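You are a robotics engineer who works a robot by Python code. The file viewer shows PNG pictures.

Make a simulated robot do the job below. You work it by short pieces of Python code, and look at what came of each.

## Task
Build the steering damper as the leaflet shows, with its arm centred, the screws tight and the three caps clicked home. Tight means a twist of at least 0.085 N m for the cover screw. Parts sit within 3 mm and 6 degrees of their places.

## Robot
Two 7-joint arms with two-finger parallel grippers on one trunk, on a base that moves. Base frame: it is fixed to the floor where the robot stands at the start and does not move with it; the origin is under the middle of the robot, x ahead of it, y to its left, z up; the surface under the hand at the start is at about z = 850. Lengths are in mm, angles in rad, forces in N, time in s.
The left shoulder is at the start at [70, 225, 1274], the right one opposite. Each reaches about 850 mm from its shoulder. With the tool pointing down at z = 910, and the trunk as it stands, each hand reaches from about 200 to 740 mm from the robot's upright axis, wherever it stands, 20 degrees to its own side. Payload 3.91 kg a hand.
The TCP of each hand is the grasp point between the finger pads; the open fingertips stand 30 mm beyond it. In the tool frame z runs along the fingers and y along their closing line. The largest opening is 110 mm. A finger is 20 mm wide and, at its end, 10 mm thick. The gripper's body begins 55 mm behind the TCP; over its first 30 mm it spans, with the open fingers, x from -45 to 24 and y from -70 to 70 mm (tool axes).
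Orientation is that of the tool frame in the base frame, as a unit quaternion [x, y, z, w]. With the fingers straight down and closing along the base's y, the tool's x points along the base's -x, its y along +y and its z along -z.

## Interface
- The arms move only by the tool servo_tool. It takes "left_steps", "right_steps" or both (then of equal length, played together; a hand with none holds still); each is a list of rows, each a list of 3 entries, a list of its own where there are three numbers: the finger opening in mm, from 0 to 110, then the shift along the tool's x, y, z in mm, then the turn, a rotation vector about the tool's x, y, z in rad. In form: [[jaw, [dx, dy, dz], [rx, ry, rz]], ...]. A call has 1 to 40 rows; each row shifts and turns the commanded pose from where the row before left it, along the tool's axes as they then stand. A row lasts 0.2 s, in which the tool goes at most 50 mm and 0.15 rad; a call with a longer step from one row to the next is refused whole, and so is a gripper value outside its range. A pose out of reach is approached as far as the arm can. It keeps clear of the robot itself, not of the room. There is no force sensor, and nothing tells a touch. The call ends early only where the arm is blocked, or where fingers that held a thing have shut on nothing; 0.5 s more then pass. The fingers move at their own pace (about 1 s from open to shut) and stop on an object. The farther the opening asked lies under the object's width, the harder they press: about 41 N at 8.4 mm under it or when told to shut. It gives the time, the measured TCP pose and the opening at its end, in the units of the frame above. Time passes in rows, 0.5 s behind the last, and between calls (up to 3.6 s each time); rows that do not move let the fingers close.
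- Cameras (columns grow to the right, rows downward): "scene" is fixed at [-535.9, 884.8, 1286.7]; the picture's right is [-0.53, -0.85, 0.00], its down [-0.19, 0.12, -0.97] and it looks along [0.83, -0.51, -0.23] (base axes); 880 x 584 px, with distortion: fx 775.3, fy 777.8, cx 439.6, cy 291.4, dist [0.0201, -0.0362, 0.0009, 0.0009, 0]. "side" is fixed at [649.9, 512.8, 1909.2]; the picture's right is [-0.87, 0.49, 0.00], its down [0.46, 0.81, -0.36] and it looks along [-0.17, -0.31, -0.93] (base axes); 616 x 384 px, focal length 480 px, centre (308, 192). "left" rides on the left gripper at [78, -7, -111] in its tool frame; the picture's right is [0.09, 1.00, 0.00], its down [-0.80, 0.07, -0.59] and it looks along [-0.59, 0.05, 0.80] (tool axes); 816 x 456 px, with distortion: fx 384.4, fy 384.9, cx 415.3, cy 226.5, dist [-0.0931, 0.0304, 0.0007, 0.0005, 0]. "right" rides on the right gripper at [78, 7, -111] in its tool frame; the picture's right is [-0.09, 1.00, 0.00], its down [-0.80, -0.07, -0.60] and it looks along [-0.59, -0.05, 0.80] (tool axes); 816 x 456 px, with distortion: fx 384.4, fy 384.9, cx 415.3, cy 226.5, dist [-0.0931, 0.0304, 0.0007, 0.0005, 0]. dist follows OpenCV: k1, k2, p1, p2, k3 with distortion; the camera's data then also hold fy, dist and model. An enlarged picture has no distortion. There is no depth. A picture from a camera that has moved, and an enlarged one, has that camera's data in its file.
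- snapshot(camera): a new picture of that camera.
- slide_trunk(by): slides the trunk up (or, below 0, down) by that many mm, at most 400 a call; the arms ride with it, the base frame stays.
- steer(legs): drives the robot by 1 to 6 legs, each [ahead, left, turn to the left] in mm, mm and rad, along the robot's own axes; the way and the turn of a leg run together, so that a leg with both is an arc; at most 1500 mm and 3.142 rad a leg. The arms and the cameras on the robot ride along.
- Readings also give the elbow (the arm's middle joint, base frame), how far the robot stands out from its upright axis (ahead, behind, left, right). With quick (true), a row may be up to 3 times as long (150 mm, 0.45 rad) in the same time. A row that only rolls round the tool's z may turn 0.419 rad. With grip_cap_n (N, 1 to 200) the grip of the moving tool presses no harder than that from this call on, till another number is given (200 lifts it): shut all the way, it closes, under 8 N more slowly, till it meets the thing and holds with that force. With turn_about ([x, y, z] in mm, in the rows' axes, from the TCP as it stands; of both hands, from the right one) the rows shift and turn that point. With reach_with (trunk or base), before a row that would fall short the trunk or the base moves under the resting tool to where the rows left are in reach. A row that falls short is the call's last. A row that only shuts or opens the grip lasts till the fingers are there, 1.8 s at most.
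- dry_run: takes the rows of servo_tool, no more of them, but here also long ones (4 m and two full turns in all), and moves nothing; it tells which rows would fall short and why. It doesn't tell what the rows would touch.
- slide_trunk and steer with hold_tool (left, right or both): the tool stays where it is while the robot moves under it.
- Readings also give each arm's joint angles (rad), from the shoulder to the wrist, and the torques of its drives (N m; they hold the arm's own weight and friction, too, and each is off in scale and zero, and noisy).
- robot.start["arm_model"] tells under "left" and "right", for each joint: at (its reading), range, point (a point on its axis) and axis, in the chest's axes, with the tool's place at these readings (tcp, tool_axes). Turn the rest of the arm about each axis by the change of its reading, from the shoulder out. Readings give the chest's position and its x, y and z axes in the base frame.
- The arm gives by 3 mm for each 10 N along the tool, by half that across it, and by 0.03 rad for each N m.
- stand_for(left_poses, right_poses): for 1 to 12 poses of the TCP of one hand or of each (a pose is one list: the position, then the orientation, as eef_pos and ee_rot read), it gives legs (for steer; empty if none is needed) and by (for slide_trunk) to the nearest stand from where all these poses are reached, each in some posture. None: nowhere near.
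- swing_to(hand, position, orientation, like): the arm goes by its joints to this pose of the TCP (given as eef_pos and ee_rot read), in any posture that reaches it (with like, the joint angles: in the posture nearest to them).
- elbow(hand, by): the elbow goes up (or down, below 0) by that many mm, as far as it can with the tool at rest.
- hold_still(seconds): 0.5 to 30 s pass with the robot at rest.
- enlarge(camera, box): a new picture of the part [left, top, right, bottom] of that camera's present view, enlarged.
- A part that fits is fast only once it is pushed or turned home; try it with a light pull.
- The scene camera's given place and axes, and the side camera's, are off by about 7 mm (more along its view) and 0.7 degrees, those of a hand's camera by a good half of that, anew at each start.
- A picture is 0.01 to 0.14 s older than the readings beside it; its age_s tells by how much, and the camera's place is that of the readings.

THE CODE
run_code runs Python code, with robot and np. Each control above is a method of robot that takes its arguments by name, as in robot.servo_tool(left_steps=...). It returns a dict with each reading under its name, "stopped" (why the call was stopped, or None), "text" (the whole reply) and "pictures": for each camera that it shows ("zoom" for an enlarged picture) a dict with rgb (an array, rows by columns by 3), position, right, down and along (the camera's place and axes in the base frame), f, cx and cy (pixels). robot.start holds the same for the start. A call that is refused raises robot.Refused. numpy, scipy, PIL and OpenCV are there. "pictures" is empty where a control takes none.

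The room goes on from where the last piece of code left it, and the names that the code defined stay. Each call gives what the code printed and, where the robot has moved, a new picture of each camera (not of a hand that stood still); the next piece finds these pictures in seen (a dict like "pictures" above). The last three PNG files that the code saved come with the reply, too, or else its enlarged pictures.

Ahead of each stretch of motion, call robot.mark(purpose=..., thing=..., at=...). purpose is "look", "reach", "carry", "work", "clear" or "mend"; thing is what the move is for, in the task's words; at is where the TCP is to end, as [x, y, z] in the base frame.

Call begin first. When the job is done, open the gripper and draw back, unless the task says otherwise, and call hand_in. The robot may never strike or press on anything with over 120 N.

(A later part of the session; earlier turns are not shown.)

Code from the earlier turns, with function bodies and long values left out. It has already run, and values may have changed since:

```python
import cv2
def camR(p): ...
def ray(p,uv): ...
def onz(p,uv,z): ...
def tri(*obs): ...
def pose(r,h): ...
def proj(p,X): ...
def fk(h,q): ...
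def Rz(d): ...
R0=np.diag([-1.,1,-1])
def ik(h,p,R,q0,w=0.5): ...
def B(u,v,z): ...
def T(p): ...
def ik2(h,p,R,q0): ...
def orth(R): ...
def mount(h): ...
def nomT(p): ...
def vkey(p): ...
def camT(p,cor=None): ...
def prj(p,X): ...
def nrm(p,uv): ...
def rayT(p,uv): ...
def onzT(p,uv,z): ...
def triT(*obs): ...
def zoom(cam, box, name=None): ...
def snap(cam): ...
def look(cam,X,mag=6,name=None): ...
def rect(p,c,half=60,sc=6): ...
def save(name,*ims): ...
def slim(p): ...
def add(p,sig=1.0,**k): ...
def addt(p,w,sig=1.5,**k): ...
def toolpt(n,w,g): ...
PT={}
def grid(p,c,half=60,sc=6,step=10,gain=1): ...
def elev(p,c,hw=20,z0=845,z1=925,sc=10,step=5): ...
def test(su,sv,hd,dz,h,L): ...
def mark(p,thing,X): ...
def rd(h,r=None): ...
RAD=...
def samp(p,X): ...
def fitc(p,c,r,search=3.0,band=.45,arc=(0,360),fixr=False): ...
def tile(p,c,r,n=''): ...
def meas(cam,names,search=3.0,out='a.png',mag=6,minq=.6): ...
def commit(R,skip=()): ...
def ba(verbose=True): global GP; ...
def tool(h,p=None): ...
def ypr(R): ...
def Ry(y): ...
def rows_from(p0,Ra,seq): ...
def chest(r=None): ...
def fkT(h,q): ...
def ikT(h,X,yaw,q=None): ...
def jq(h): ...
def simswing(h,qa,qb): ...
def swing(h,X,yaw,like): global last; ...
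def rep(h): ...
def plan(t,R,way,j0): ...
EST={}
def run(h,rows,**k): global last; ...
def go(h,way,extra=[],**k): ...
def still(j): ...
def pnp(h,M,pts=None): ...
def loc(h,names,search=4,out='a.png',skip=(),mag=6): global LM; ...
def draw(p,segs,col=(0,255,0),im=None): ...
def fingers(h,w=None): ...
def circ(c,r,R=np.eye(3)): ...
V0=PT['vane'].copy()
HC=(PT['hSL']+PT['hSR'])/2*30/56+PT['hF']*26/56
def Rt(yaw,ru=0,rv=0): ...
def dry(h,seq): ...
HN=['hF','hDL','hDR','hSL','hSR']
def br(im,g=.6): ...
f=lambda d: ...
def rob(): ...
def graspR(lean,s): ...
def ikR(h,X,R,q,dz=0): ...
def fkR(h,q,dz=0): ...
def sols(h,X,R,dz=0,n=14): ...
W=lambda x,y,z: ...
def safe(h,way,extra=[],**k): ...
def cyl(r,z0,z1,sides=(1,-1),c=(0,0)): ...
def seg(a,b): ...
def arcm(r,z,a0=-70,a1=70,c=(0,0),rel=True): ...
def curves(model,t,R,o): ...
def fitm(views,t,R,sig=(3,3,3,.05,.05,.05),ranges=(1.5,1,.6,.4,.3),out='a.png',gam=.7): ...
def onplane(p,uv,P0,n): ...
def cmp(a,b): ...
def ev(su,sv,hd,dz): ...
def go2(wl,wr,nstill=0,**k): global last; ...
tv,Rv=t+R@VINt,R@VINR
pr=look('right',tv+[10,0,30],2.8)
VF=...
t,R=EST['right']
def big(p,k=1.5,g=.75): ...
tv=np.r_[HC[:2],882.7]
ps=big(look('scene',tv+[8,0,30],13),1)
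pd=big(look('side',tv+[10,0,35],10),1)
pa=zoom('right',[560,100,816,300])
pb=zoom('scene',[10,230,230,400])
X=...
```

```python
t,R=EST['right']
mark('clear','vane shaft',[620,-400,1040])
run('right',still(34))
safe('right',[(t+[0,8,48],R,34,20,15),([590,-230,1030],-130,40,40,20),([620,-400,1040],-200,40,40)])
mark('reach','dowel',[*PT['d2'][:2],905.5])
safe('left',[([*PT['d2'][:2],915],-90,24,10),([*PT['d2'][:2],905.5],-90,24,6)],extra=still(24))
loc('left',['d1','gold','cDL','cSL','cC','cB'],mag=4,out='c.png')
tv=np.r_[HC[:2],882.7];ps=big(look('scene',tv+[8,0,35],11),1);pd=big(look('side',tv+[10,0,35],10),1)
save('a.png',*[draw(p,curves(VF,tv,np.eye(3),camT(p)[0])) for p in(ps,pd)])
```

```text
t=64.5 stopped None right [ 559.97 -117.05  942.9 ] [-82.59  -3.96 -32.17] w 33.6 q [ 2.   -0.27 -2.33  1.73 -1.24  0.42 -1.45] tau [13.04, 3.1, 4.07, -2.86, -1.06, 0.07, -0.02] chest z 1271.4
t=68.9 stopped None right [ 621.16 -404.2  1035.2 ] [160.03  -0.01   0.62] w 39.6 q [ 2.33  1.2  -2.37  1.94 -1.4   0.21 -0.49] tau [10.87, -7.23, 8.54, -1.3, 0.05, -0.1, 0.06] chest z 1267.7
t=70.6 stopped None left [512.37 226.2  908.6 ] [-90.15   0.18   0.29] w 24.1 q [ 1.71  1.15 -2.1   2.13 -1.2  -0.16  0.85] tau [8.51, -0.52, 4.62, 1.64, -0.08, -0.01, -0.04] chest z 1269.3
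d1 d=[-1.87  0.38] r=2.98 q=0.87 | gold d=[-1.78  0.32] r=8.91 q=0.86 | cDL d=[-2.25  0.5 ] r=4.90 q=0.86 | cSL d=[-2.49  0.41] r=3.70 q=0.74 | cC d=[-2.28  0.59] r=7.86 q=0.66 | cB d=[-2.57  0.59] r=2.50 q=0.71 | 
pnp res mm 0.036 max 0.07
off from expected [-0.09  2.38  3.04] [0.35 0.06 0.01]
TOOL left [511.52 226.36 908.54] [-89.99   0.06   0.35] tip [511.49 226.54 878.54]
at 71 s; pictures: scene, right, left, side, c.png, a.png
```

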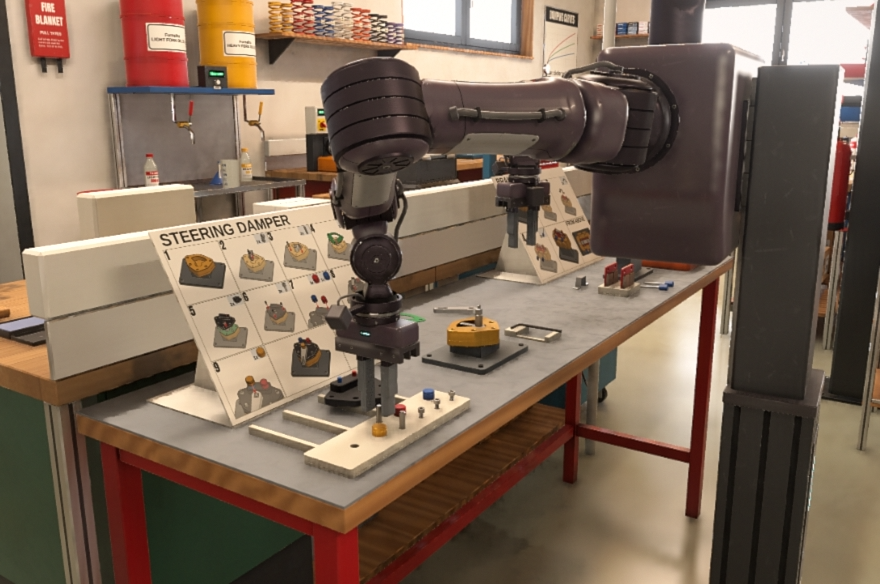

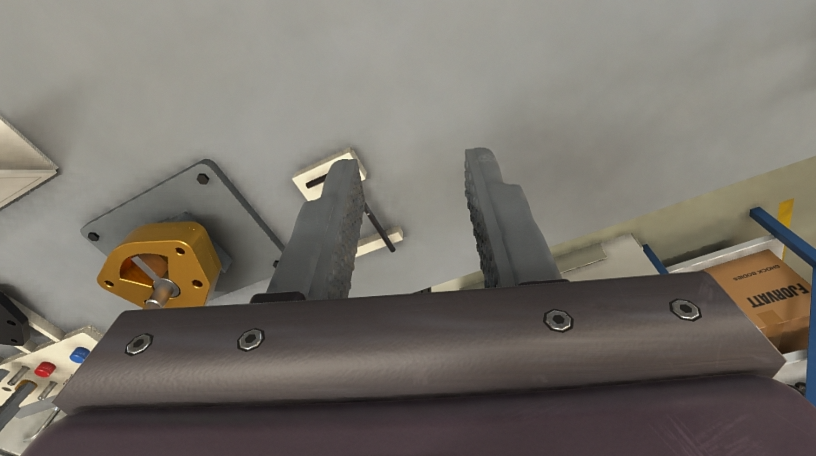

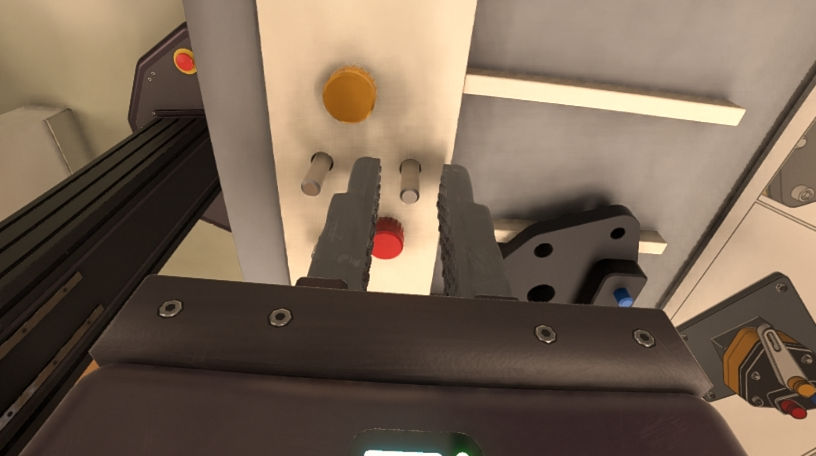

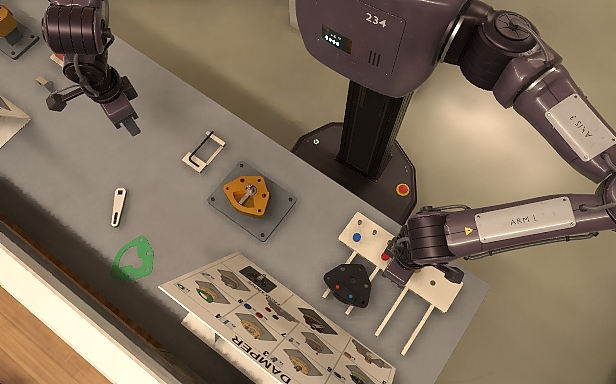

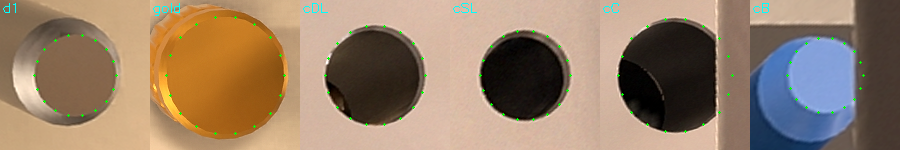

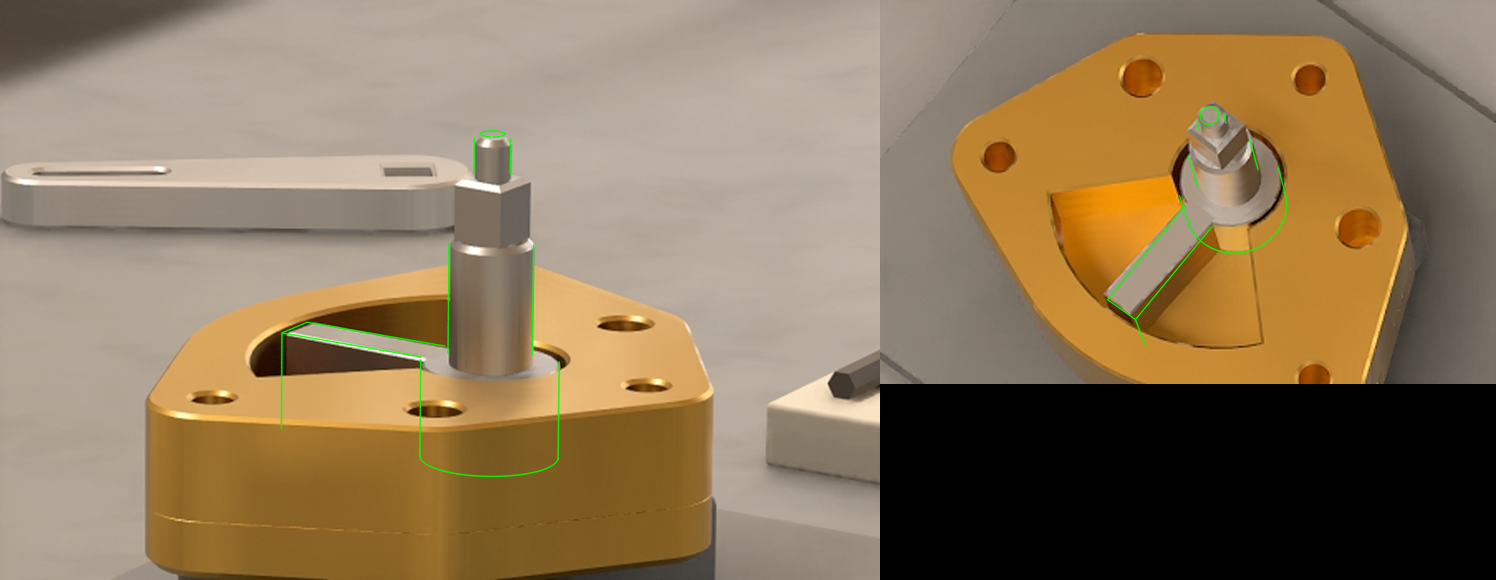

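```python
def tipgo(h,tip,yaw): return np.array(tip,float)+[0,0,30]
go('left',[([*PT['d2'][:2],905.5],-90,24,6)],extra=still(0))
loc('left',['d1','gold','cDL','cSL'],mag=4,out='c.png')
t,R=EST['left'];print(R.T@(PT['d2']-t))
pl=look('left',PT['d2']-[0,0,10],6);ps=look('scene',PT['d2']-[0,0,10],16)
DM=[cyl(4,-24,-1),arcm(3,0,0,350),arcm(5,-24,0,350)]
save('a.png',*[draw(p,curves(DM,PT['d2'],np.eye(3),camT(p)[0])) for p in(big(pl,1),ps)])
```

```text
t=71.5 stopped None left [512.6  224.33 904.2 ] [-90.15  -0.06  -0.1 ] w 6.5 q [ 1.7   1.15 -2.1   2.12 -1.19 -0.17  0.85] tau [8.51, -1.24, 4.8, 0.94, 0.09, -0.04, 0.0] chest z 1269.3
d1 d=[-0.39 -0.55] r=2.98 q=0.84 | gold d=[-0.72 -0.62] r=9.22 q=0.52 | cDL d=[-0.94 -0.35] r=4.90 q=0.90 | cSL d=[-1.25 -0.47] r=3.69 q=0.77 | 
pnp res mm 0.037 max 0.07
off from expected [ 0.82  0.58 -0.37] [-0.08 -0.01 -0.06]
TOOL left [512.44 224.56 905.13] [-90.06  -0.01  -0.08] tip [512.45 224.51 875.13]
[-0.55 -0.83 18.56]
at 72 s; pictures: scene, left, side, c.png, a.png
```

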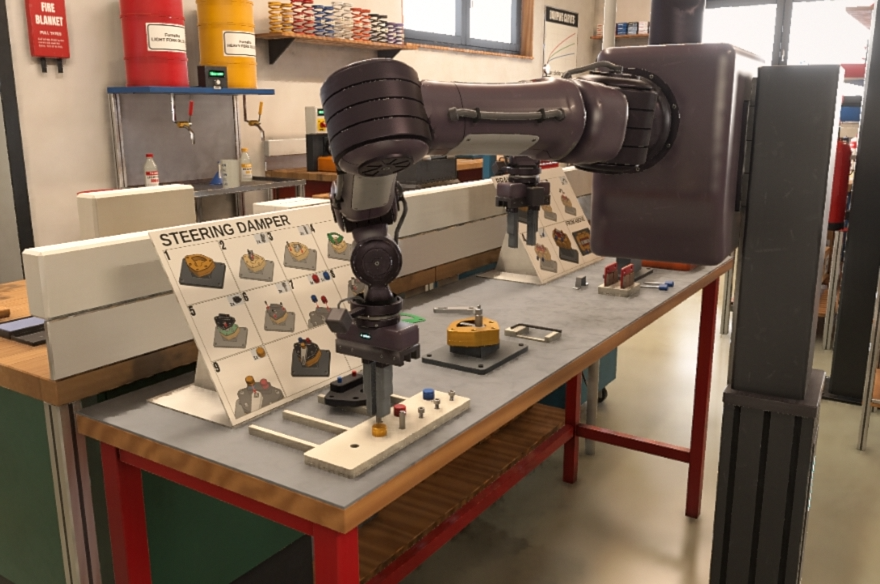

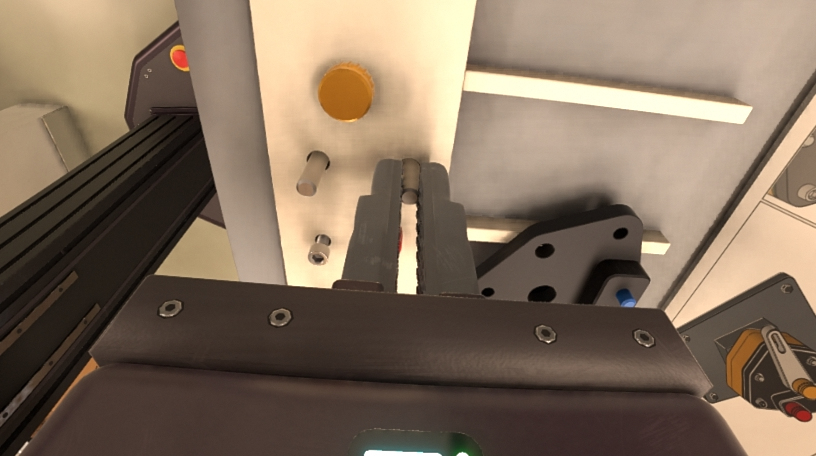

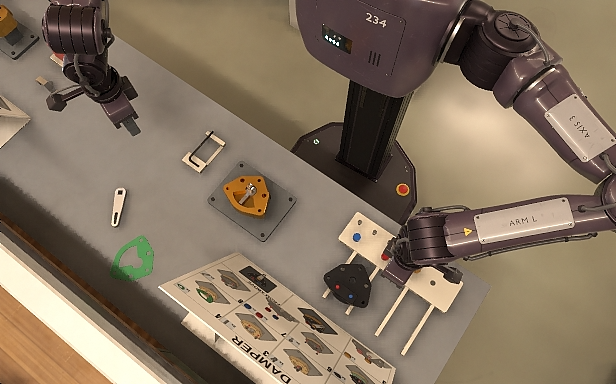

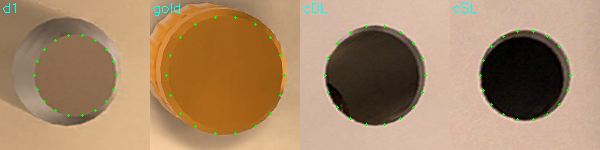

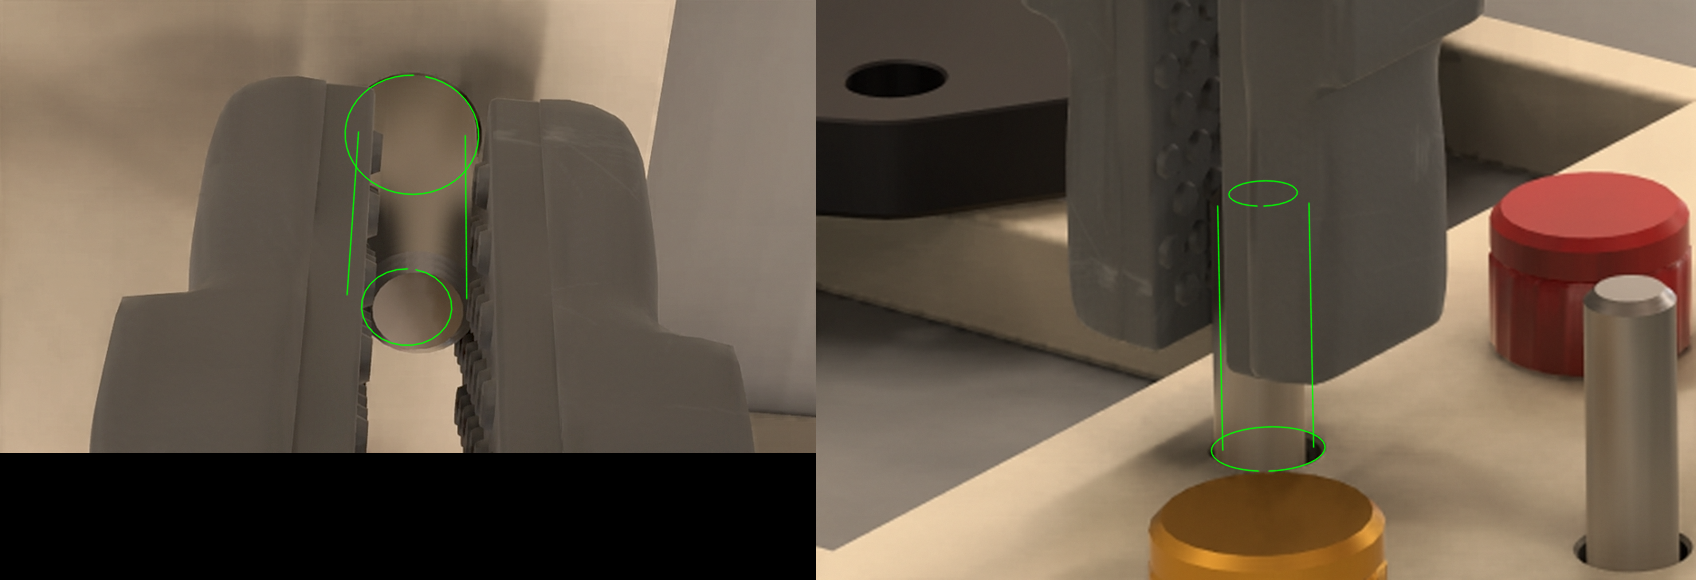

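```python
DIN=np.array([-.75,0,18.56]);t,R=EST['left']
G=PT['hDR']-Ry(-90)@DIN;G[2]=0
mark('carry','dowel',G+[0,0,941])
safe('left',[(t+[0,0,14],-90,0,7),(t+[2,-8,52],-90,0,25,15),([540,-100,1010],-90,0,40,20),(G+[0,0,1005],-90,0,30,12),(G+[0,0,970],-90,0,14)],extra=still(0)*2)
loc('left',HN,mag=4,out='a.png')
t,R=EST['left'];top=t+R@DIN;print(top-PT['hDR'])
ps=look('scene',top-[0,0,28],16);save('b.png',draw(ps,curves([cyl(4,-34,-1)],top,R@R0,camT(ps)[0])),elev(ps,top,12,top[2]-45,top[2],12,5))
```

```text
t=76.0 stopped None left [ 557.67 -167.13  968.5 ] [-89.99   0.45  -0.15] w 6.5 q [ 1.81 -0.17 -1.92  1.55 -1.19  0.24  1.65] tau [11.29, 1.88, 5.25, -3.17, -0.04, 0.03, -0.08] chest z 1267.8
hF d=[-0.88 -0.88] r=4.25 q=0.63 | hDL d=[-1.05 -1.08] r=5.23 q=0.62 | hDR d=[-1.01 -1.02] r=5.10 q=0.48 | hSL d=[-1.75 -3.55] r=4.27 q=0.00 | hSR d=[-1.31 -0.72] r=4.22 q=0.89 | 
pnp res mm 0.026 max 0.05
off from expected [ 0.81 -0.62 -0.77] [-0.1   0.3  -0.01]
TOOL left [ 558.01 -166.72  969.23] [-90.01   0.3   -0.1 ] tip [ 557.85 -166.77  939.23]
[ 0.71 -0.65 42.67]
at 76 s; pictures: scene, left, side, a.png, b.png
```

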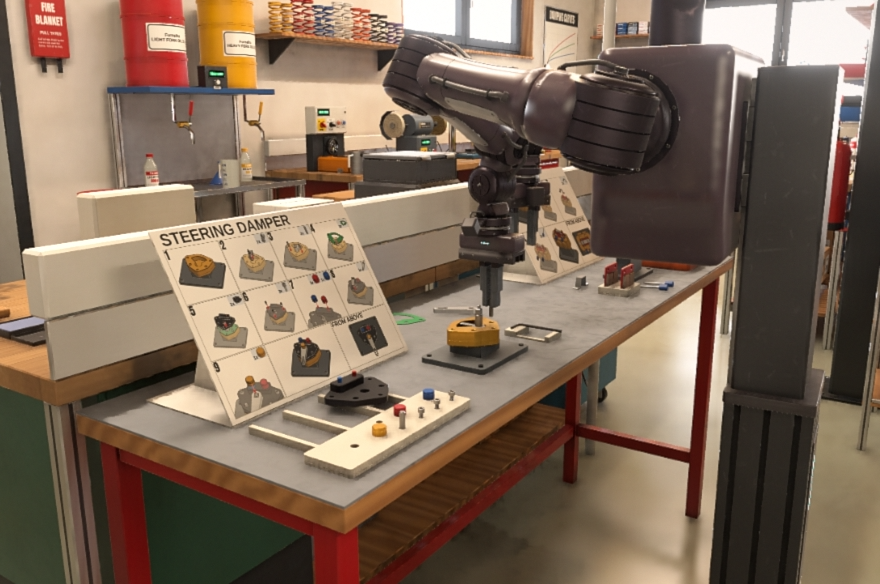

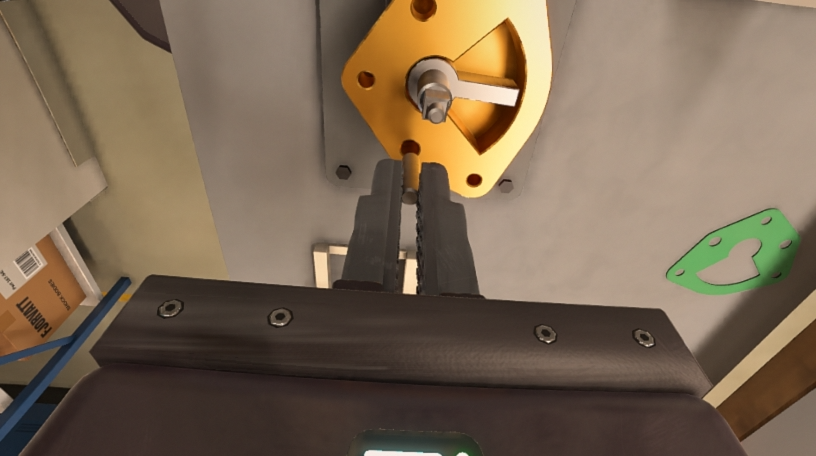

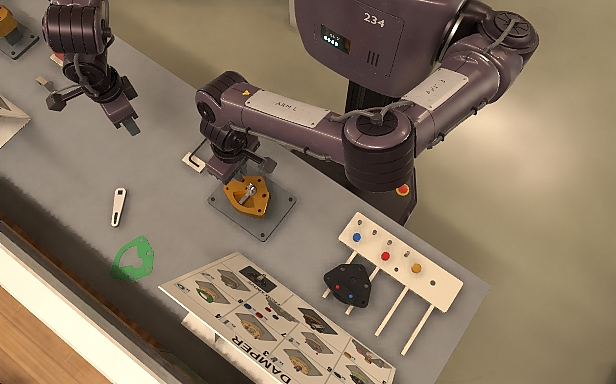

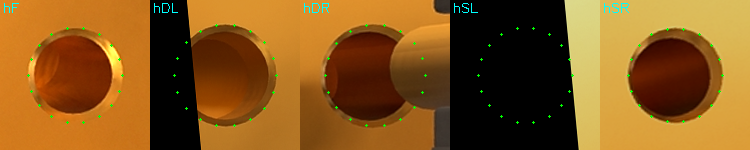

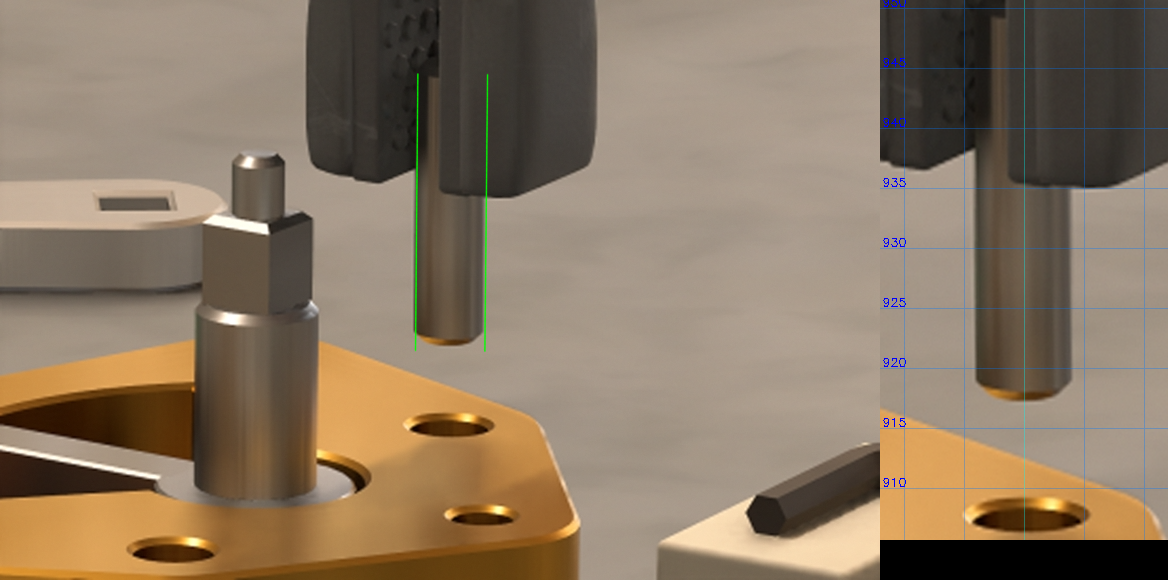

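```python
DL=32.4
def over(hole,IN,ztop,yaw=-90): return np.r_[hole[:2],ztop]-Ry(yaw)@IN
X=over(PT['hDR'],DIN,908+DL-18)
mark('carry','dowel',X)
safe('left',[(over(PT['hDR'],DIN,908+DL+3),-90,0,4),(X,-90,0,3.5)],extra=still(0)*2)
HK=['hF','hSR','gSR','gDR']
loc('left',HK,mag=4,out='a.png')
t,R=EST['left'];top=t+R@DIN;print(top-PT['hDR'])
pl=look('left',top-[0,0,8],6);ps=look('scene',top-[0,0,5],16)
save('b.png',*[draw(p,curves([cyl(4,-14,-1),arcm(3,0,0,350)],top,R@R0,camT(p)[0])) for p in(big(pl,1),ps)])
```

```text
t=78.0 stopped None left [ 557.17 -166.79  942.  ] [-89.99  -0.03   0.16] w 6.5 q [ 1.76 -0.19 -1.96  1.53 -1.16  0.2   1.65] tau [10.13, 0.68, 4.89, -0.72, -0.24, 0.31, -0.03] chest z 1268.0
hF d=[-1.23 -1.03] r=4.27 q=0.74 | hSR d=[-1.34 -1.01] r=4.24 q=0.90 | gSR d=[-2.23 -0.12] r=3.82 q=0.90 | gDR d=[-2.3  -0.27] r=4.82 q=0.82 | 
pnp res mm 0.039 max 0.08
off from expected [-0.67  0.03  2.3 ] [ 0.09 -0.26 -0.02]
TOOL left [ 556.53 -166.07  943.26] [-90.02  -0.26   0.09] tip [ 556.66 -166.02  913.26]
[-0.59  0.06 16.69]
at 78 s; pictures: scene, left, side, a.png, b.png
```

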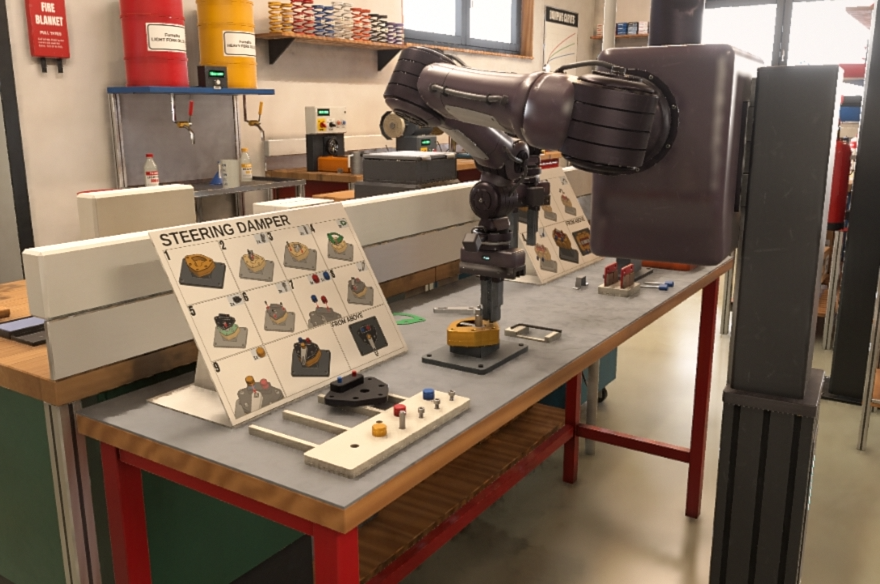

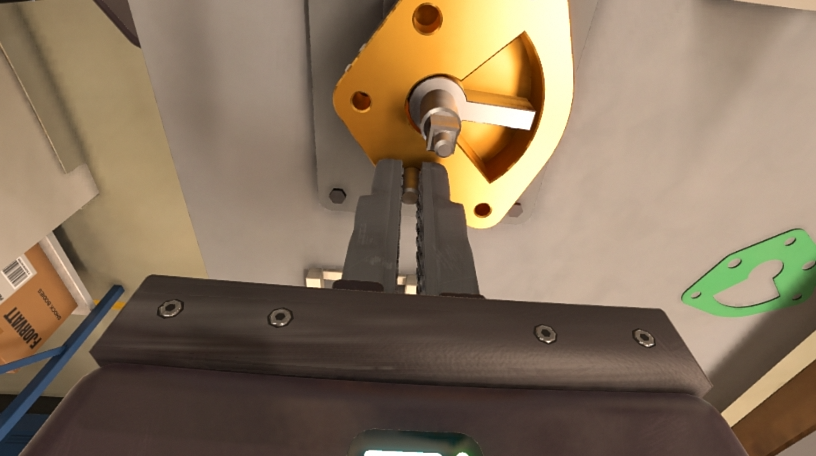

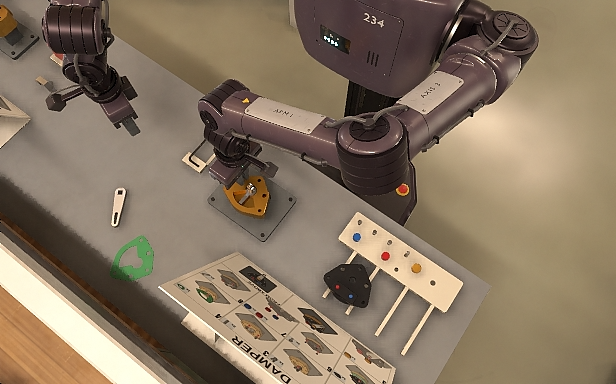

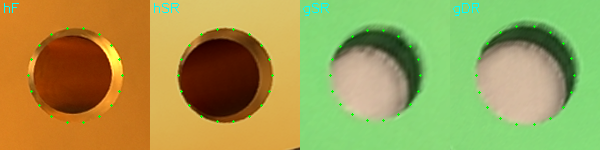

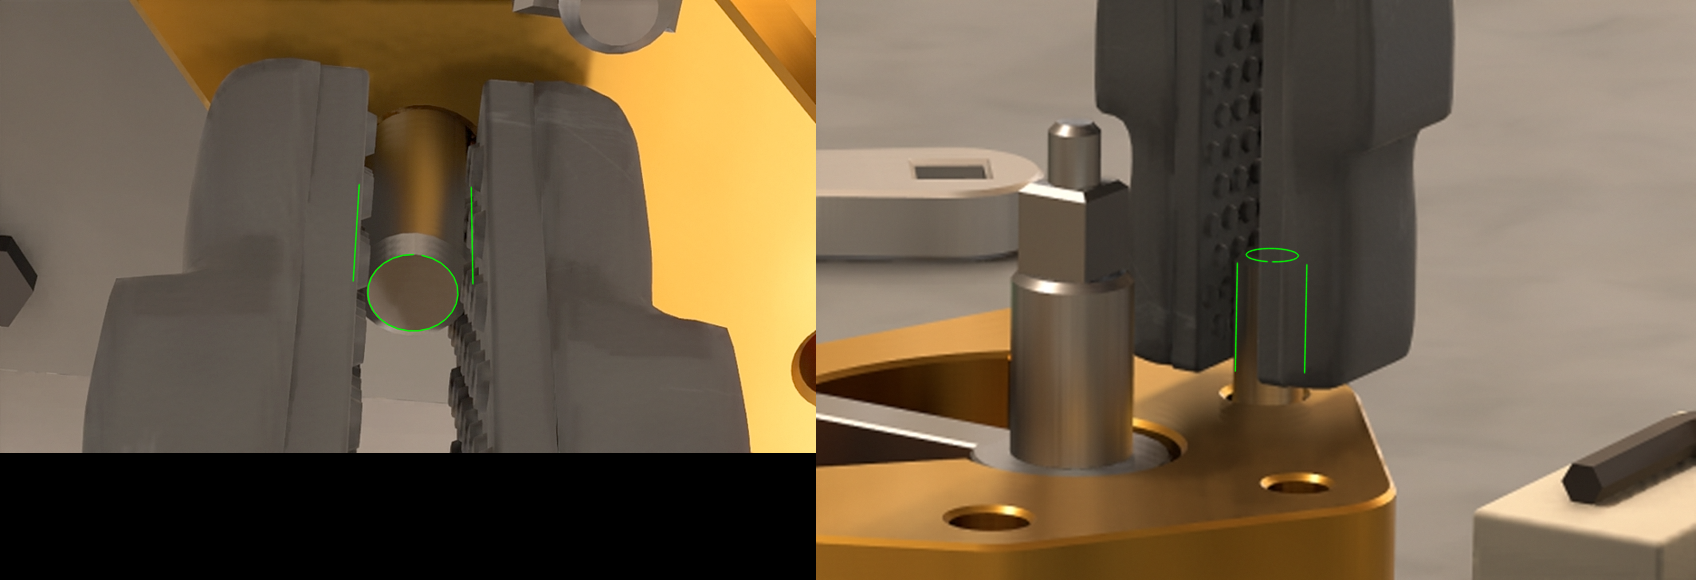

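```python
p=look('left',PT['hDL'],12)
im=np.ascontiguousarray(br(p['rgb'],.6))
for d,c in((14,(255,0,0)),(16,(0,255,0)),(18,(0,0,255))): 
    for x in prj(p,circ(PT['hDL']-[0,0,d],4.45)): cv2.circle(im,tuple(int(round(a)) for a in x),1,c,-1)
save('a.png',draw(p,[circ(PT['hDL'],5.25),circ(PT['hDL']-[0,0,.8],4.45)],im=im))
```

```text
at 78 s; pictures: a.png
```

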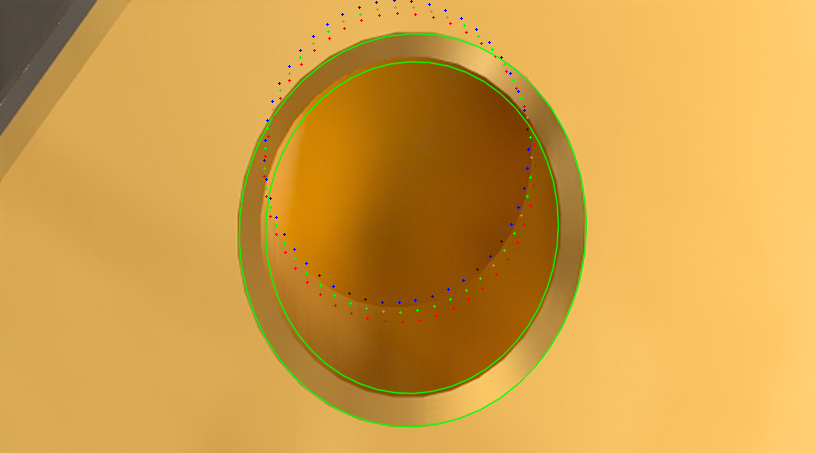

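```python
mark('work','dowel',EST['left'][0]-[0,0,2])
def dz(d,j=0,n=1): return [[float(j),[0,0,float(d)/n],[0,0,0]]]*n
run('left',dz(6,0,3)+still(0))
loc('left',HK+['hDL'],mag=4,out=None)
t,R=EST['left'];top=t+R@DIN;print(top-PT['hDR'])
pl=look('left',top-[0,0,8],6);ps=look('scene',top-[0,0,5],16)
save('b.png',*[draw(p,curves([cyl(4,-14,-1),arcm(3,0,0,350)],top,R@R0,camT(p)[0])) for p in(big(pl,1),ps)])
```

```text
t=78.9 stopped None left [ 556.57 -166.41  940.1 ] [-89.99   0.09   0.35] w 6.5 q [ 1.76 -0.21 -1.97  1.51 -1.14  0.21  1.65] tau [8.25, 0.44, 3.51, -2.13, 0.44, -0.1, -0.09] chest z 1269.0
hF d=[-0.35 -1.05] r=4.27 q=0.66 | hSR d=[-0.63 -1.07] r=4.23 q=0.90 | gSR d=[-2.63 -0.  ] r=3.81 q=0.74 | gDR d=[-2.6  -0.37] r=4.80 q=0.79 | hDL d=[-0.38 -1.15] r=5.26 q=0.93 | 
pnp res mm 0.045 max 0.1
off from expected [ 0.12 -0.55 -2.16] [ 0.16  0.12 -0.02]
TOOL left [ 556.65 -166.62  941.1 ] [-90.04  -0.14   0.25] tip [ 556.72 -166.49  911.1 ]
[-0.51 -0.44 14.53]
at 79 s; pictures: scene, side, b.png
```

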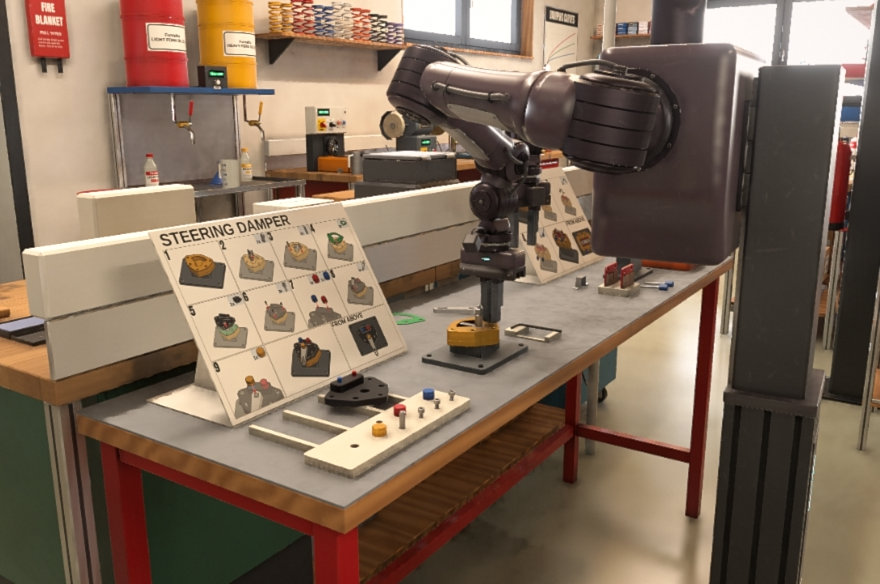

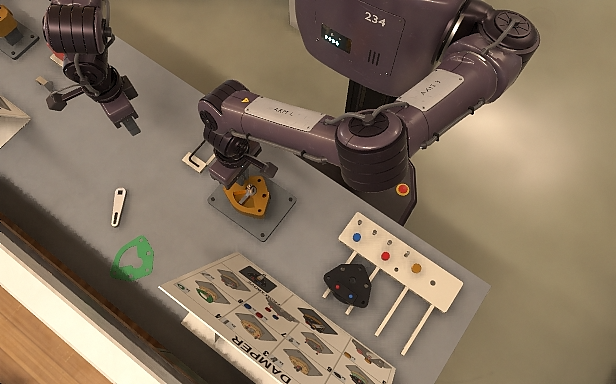

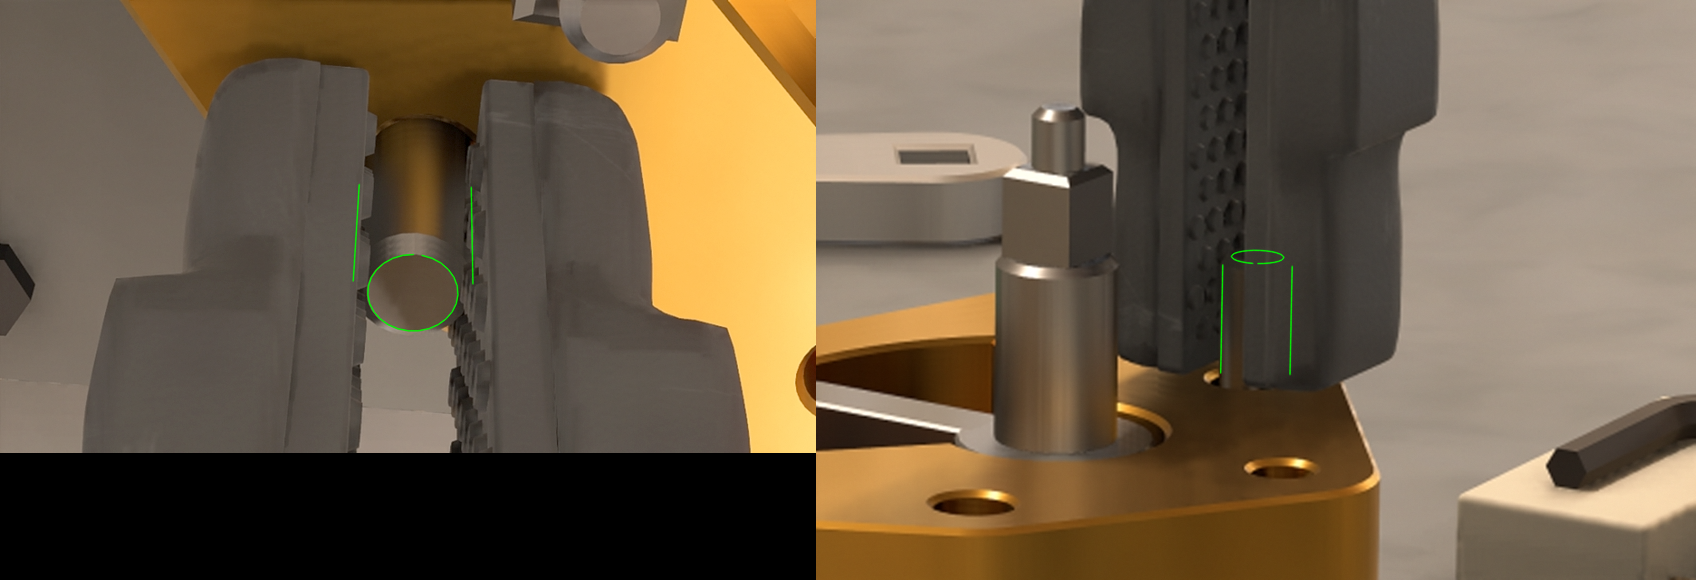

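```python
mark('work','dowel',EST['left'][0]+[0,0,2.5])
run('left',dz(-8.7,0,3)+still(0))
loc('left',HK+['hDL'],mag=4,out='a.png')
t,R=EST['left'];top=t+R@DIN;print(top-PT['hDR'])
```

```text
t=79.8 stopped None left [ 557.36 -167.32  943.5 ] [-89.99   0.09   0.35] w 6.5 q [ 1.77 -0.2  -1.96  1.52 -1.15  0.21  1.66] tau [10.97, 0.86, 5.85, -1.95, 0.35, 0.1, -0.01] chest z 1268.6
hF d=[-1.5 -0.5] r=4.25 q=0.74 | hSR d=[-2.02 -0.31] r=4.22 q=0.89 | gSR d=[-4.15  0.75] r=3.81 q=0.84 | gDR d=[-4.16  0.33] r=4.78 q=0.84 | hDL d=[-1.67 -0.74] r=5.23 q=0.87 | 
pnp res mm 0.042 max 0.09
off from expected [ 0.05 -0.36  3.28] [-0.   -0.04 -0.  ]
TOOL left [ 556.7  -166.98  944.38] [-90.05  -0.18   0.25] tip [ 556.79 -166.85  914.38]
[-0.45 -0.8  17.81]
at 80 s; pictures: scene, left, side, a.png
```

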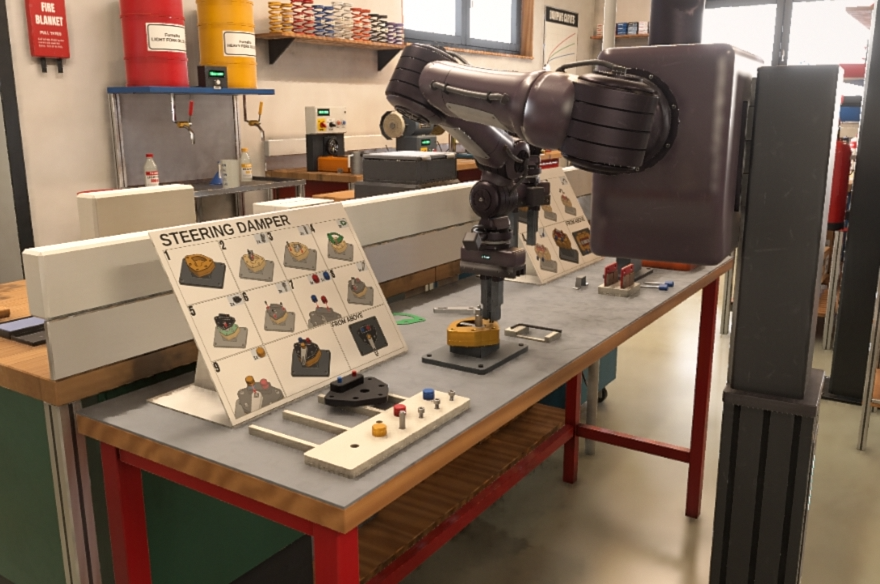

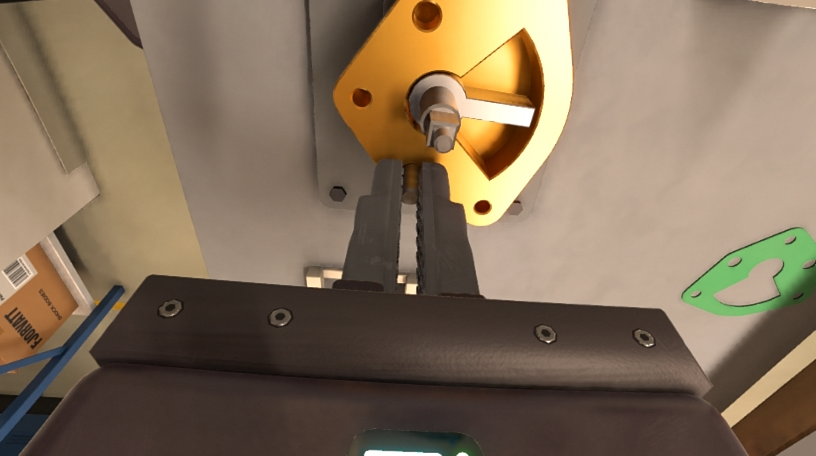

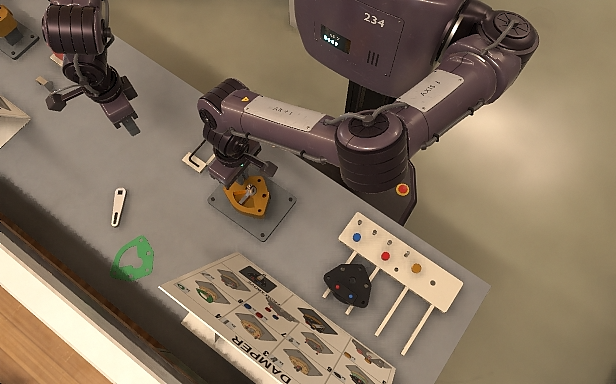

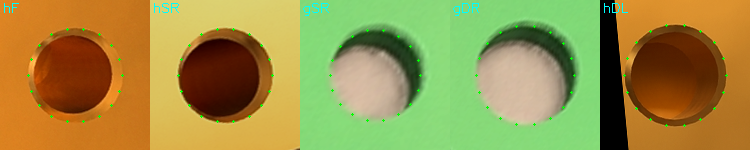

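```python
mark('work','dowel',EST['left'][0]-[0,0,3.3])
run('left',[[0.,[.5,.4,3],[0,0,0]]]+dz(10,0,4)+still(0)*2)
print(rd('left')[0])
run('left',dz(-12,0,3)+still(0))
loc('left',HK+['hDL'],mag=4,out='a.png')
t,R=EST['left'];top=t+R@DIN;print(top-PT['hDR'])
pl=look('left',top-[0,0,8],6);print(fitc(pl,top,3.0,1)[0]-top)
```

```text
t=81.3 stopped None left [ 557.26 -167.06  939.4 ] [-89.99   0.06   0.1 ] w 6.5 q [ 1.76 -0.2  -1.97  1.51 -1.14  0.21  1.65] tau [6.98, 0.33, 1.87, -1.37, 0.43, -0.12, -0.08] chest z 1268.7
[ 557.26 -167.06  939.4 ]
t=82.5 stopped None left [ 557.86 -167.67  942.2 ] [-89.99   0.09   0.35] w 6.5 q [ 1.76 -0.2  -1.96  1.52 -1.15  0.21  1.65] tau [11.29, 0.88, 6.13, -2.06, 0.52, 0.02, -0.03] chest z 1269.4
hF d=[-1.95 -0.45] r=4.27 q=0.73 | hSR d=[-2.2  -0.46] r=4.23 q=0.89 | gSR d=[-3.89  0.45] r=3.82 q=0.87 | gDR d=[-3.98  0.22] r=4.80 q=0.89 | hDL d=[-2.01 -0.53] r=5.26 q=0.86 | 
pnp res mm 0.039 max 0.09
off from expected [ 0.39 -0.14 -0.98] [0.03 0.04 0.03]
TOOL left [ 557.09 -167.12  943.41] [-90.02  -0.14   0.28] tip [ 557.16 -166.97  913.41]
[-0.07 -0.93 16.83]
[-0.02 -0.01  0.  ]
at 83 s; pictures: scene, side, a.png
```

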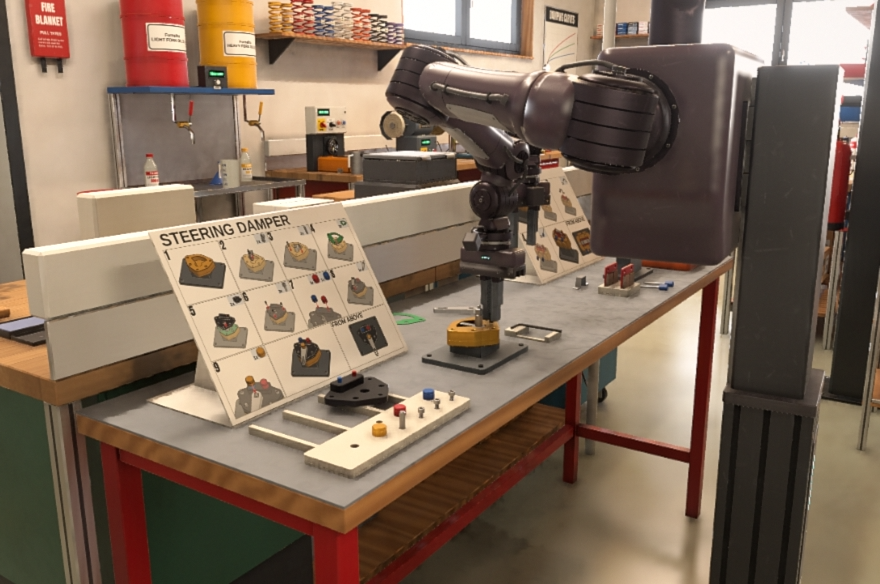

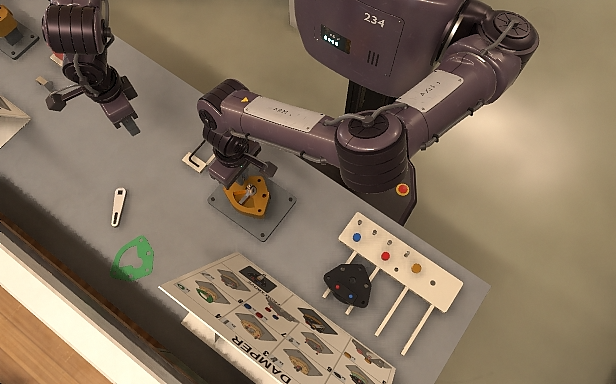

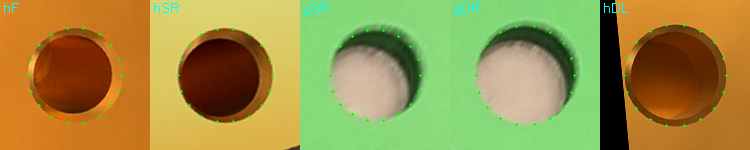

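```python
commit(LM)
t,R=EST['left'];X=over(PT['hDR'],DIN,908+14.0)
mark('clear','dowel',X+[0,0,55])
go('left',[(X,-90,0,3)],extra=still(0)+still(22))
mark('reach','dowel',[*PT['d1'][:2],905.5])
safe('left',[(X+[0,0,25],-90,22,14),(X+[-4,0,55],-90,22,30,12),([535,-90,995],-90,22,40,20),([478,190,945],-90,22,42,20),([*PT['d1'][:2],928],-90,22,20,6),([*PT['d1'][:2],912],-90,22,8)],extra=still(22))
RAD.update(t2=5.0,tv=6.0);PT['t2']=PT['d2']-[0,0,24];PT['tv']=np.r_[V0[:2],PT['t2'][2]]
loc('left',['d1','gold','red','cDL','cSL','cC','t2'],mag=4,out='a.png',skip=('t2',))
ps=look('scene',HC+[0,0,15],12,'b.png')
```

```text
t=84.2 stopped None left [ 557.75 -166.73  939.9 ] [-90.09   0.13  -0.22] w 22.2 q [ 1.76 -0.19 -1.96  1.53 -1.15  0.2   1.65] tau [10.82, 1.65, 5.61, -2.31, -0.1, -0.04, -0.04] chest z 1269.4
t=87.9 stopped None left [471.19 228.23 911.9 ] [-90.09   0.19  -0.12] w 22.2 q [ 1.83  1.25 -2.24  2.26 -1.18 -0.2   0.87] tau [7.24, -1.11, 4.39, 2.58, -0.05, -0.03, -0.01] chest z 1268.8
d1 d=[-1.37 -0.9 ] r=3.14 q=0.62 | gold d=[-1.41 -0.96] r=8.89 q=0.88 | red d=[3.98 3.47] r=8.02 q=0.29 | cDL d=[-2.25 -0.65] r=4.87 q=0.82 | cSL d=[-2.58 -0.8 ] r=3.68 q=0.73 | cC d=[-2.29 -0.45] r=7.82 q=0.84 | t2 d=[-1.56 -0.99] r=5.00 q=0.57 | 
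pnp res mm 0.041 max 0.07
off from expected [-0.04  4.23  0.14] [-0.07 -0.01 -0.04]
TOOL left [471.64 228.15 912.14] [-90.04  -0.01  -0.07] tip [471.64 228.12 882.14]
at 88 s; pictures: scene, left, side, a.png, b.png
```

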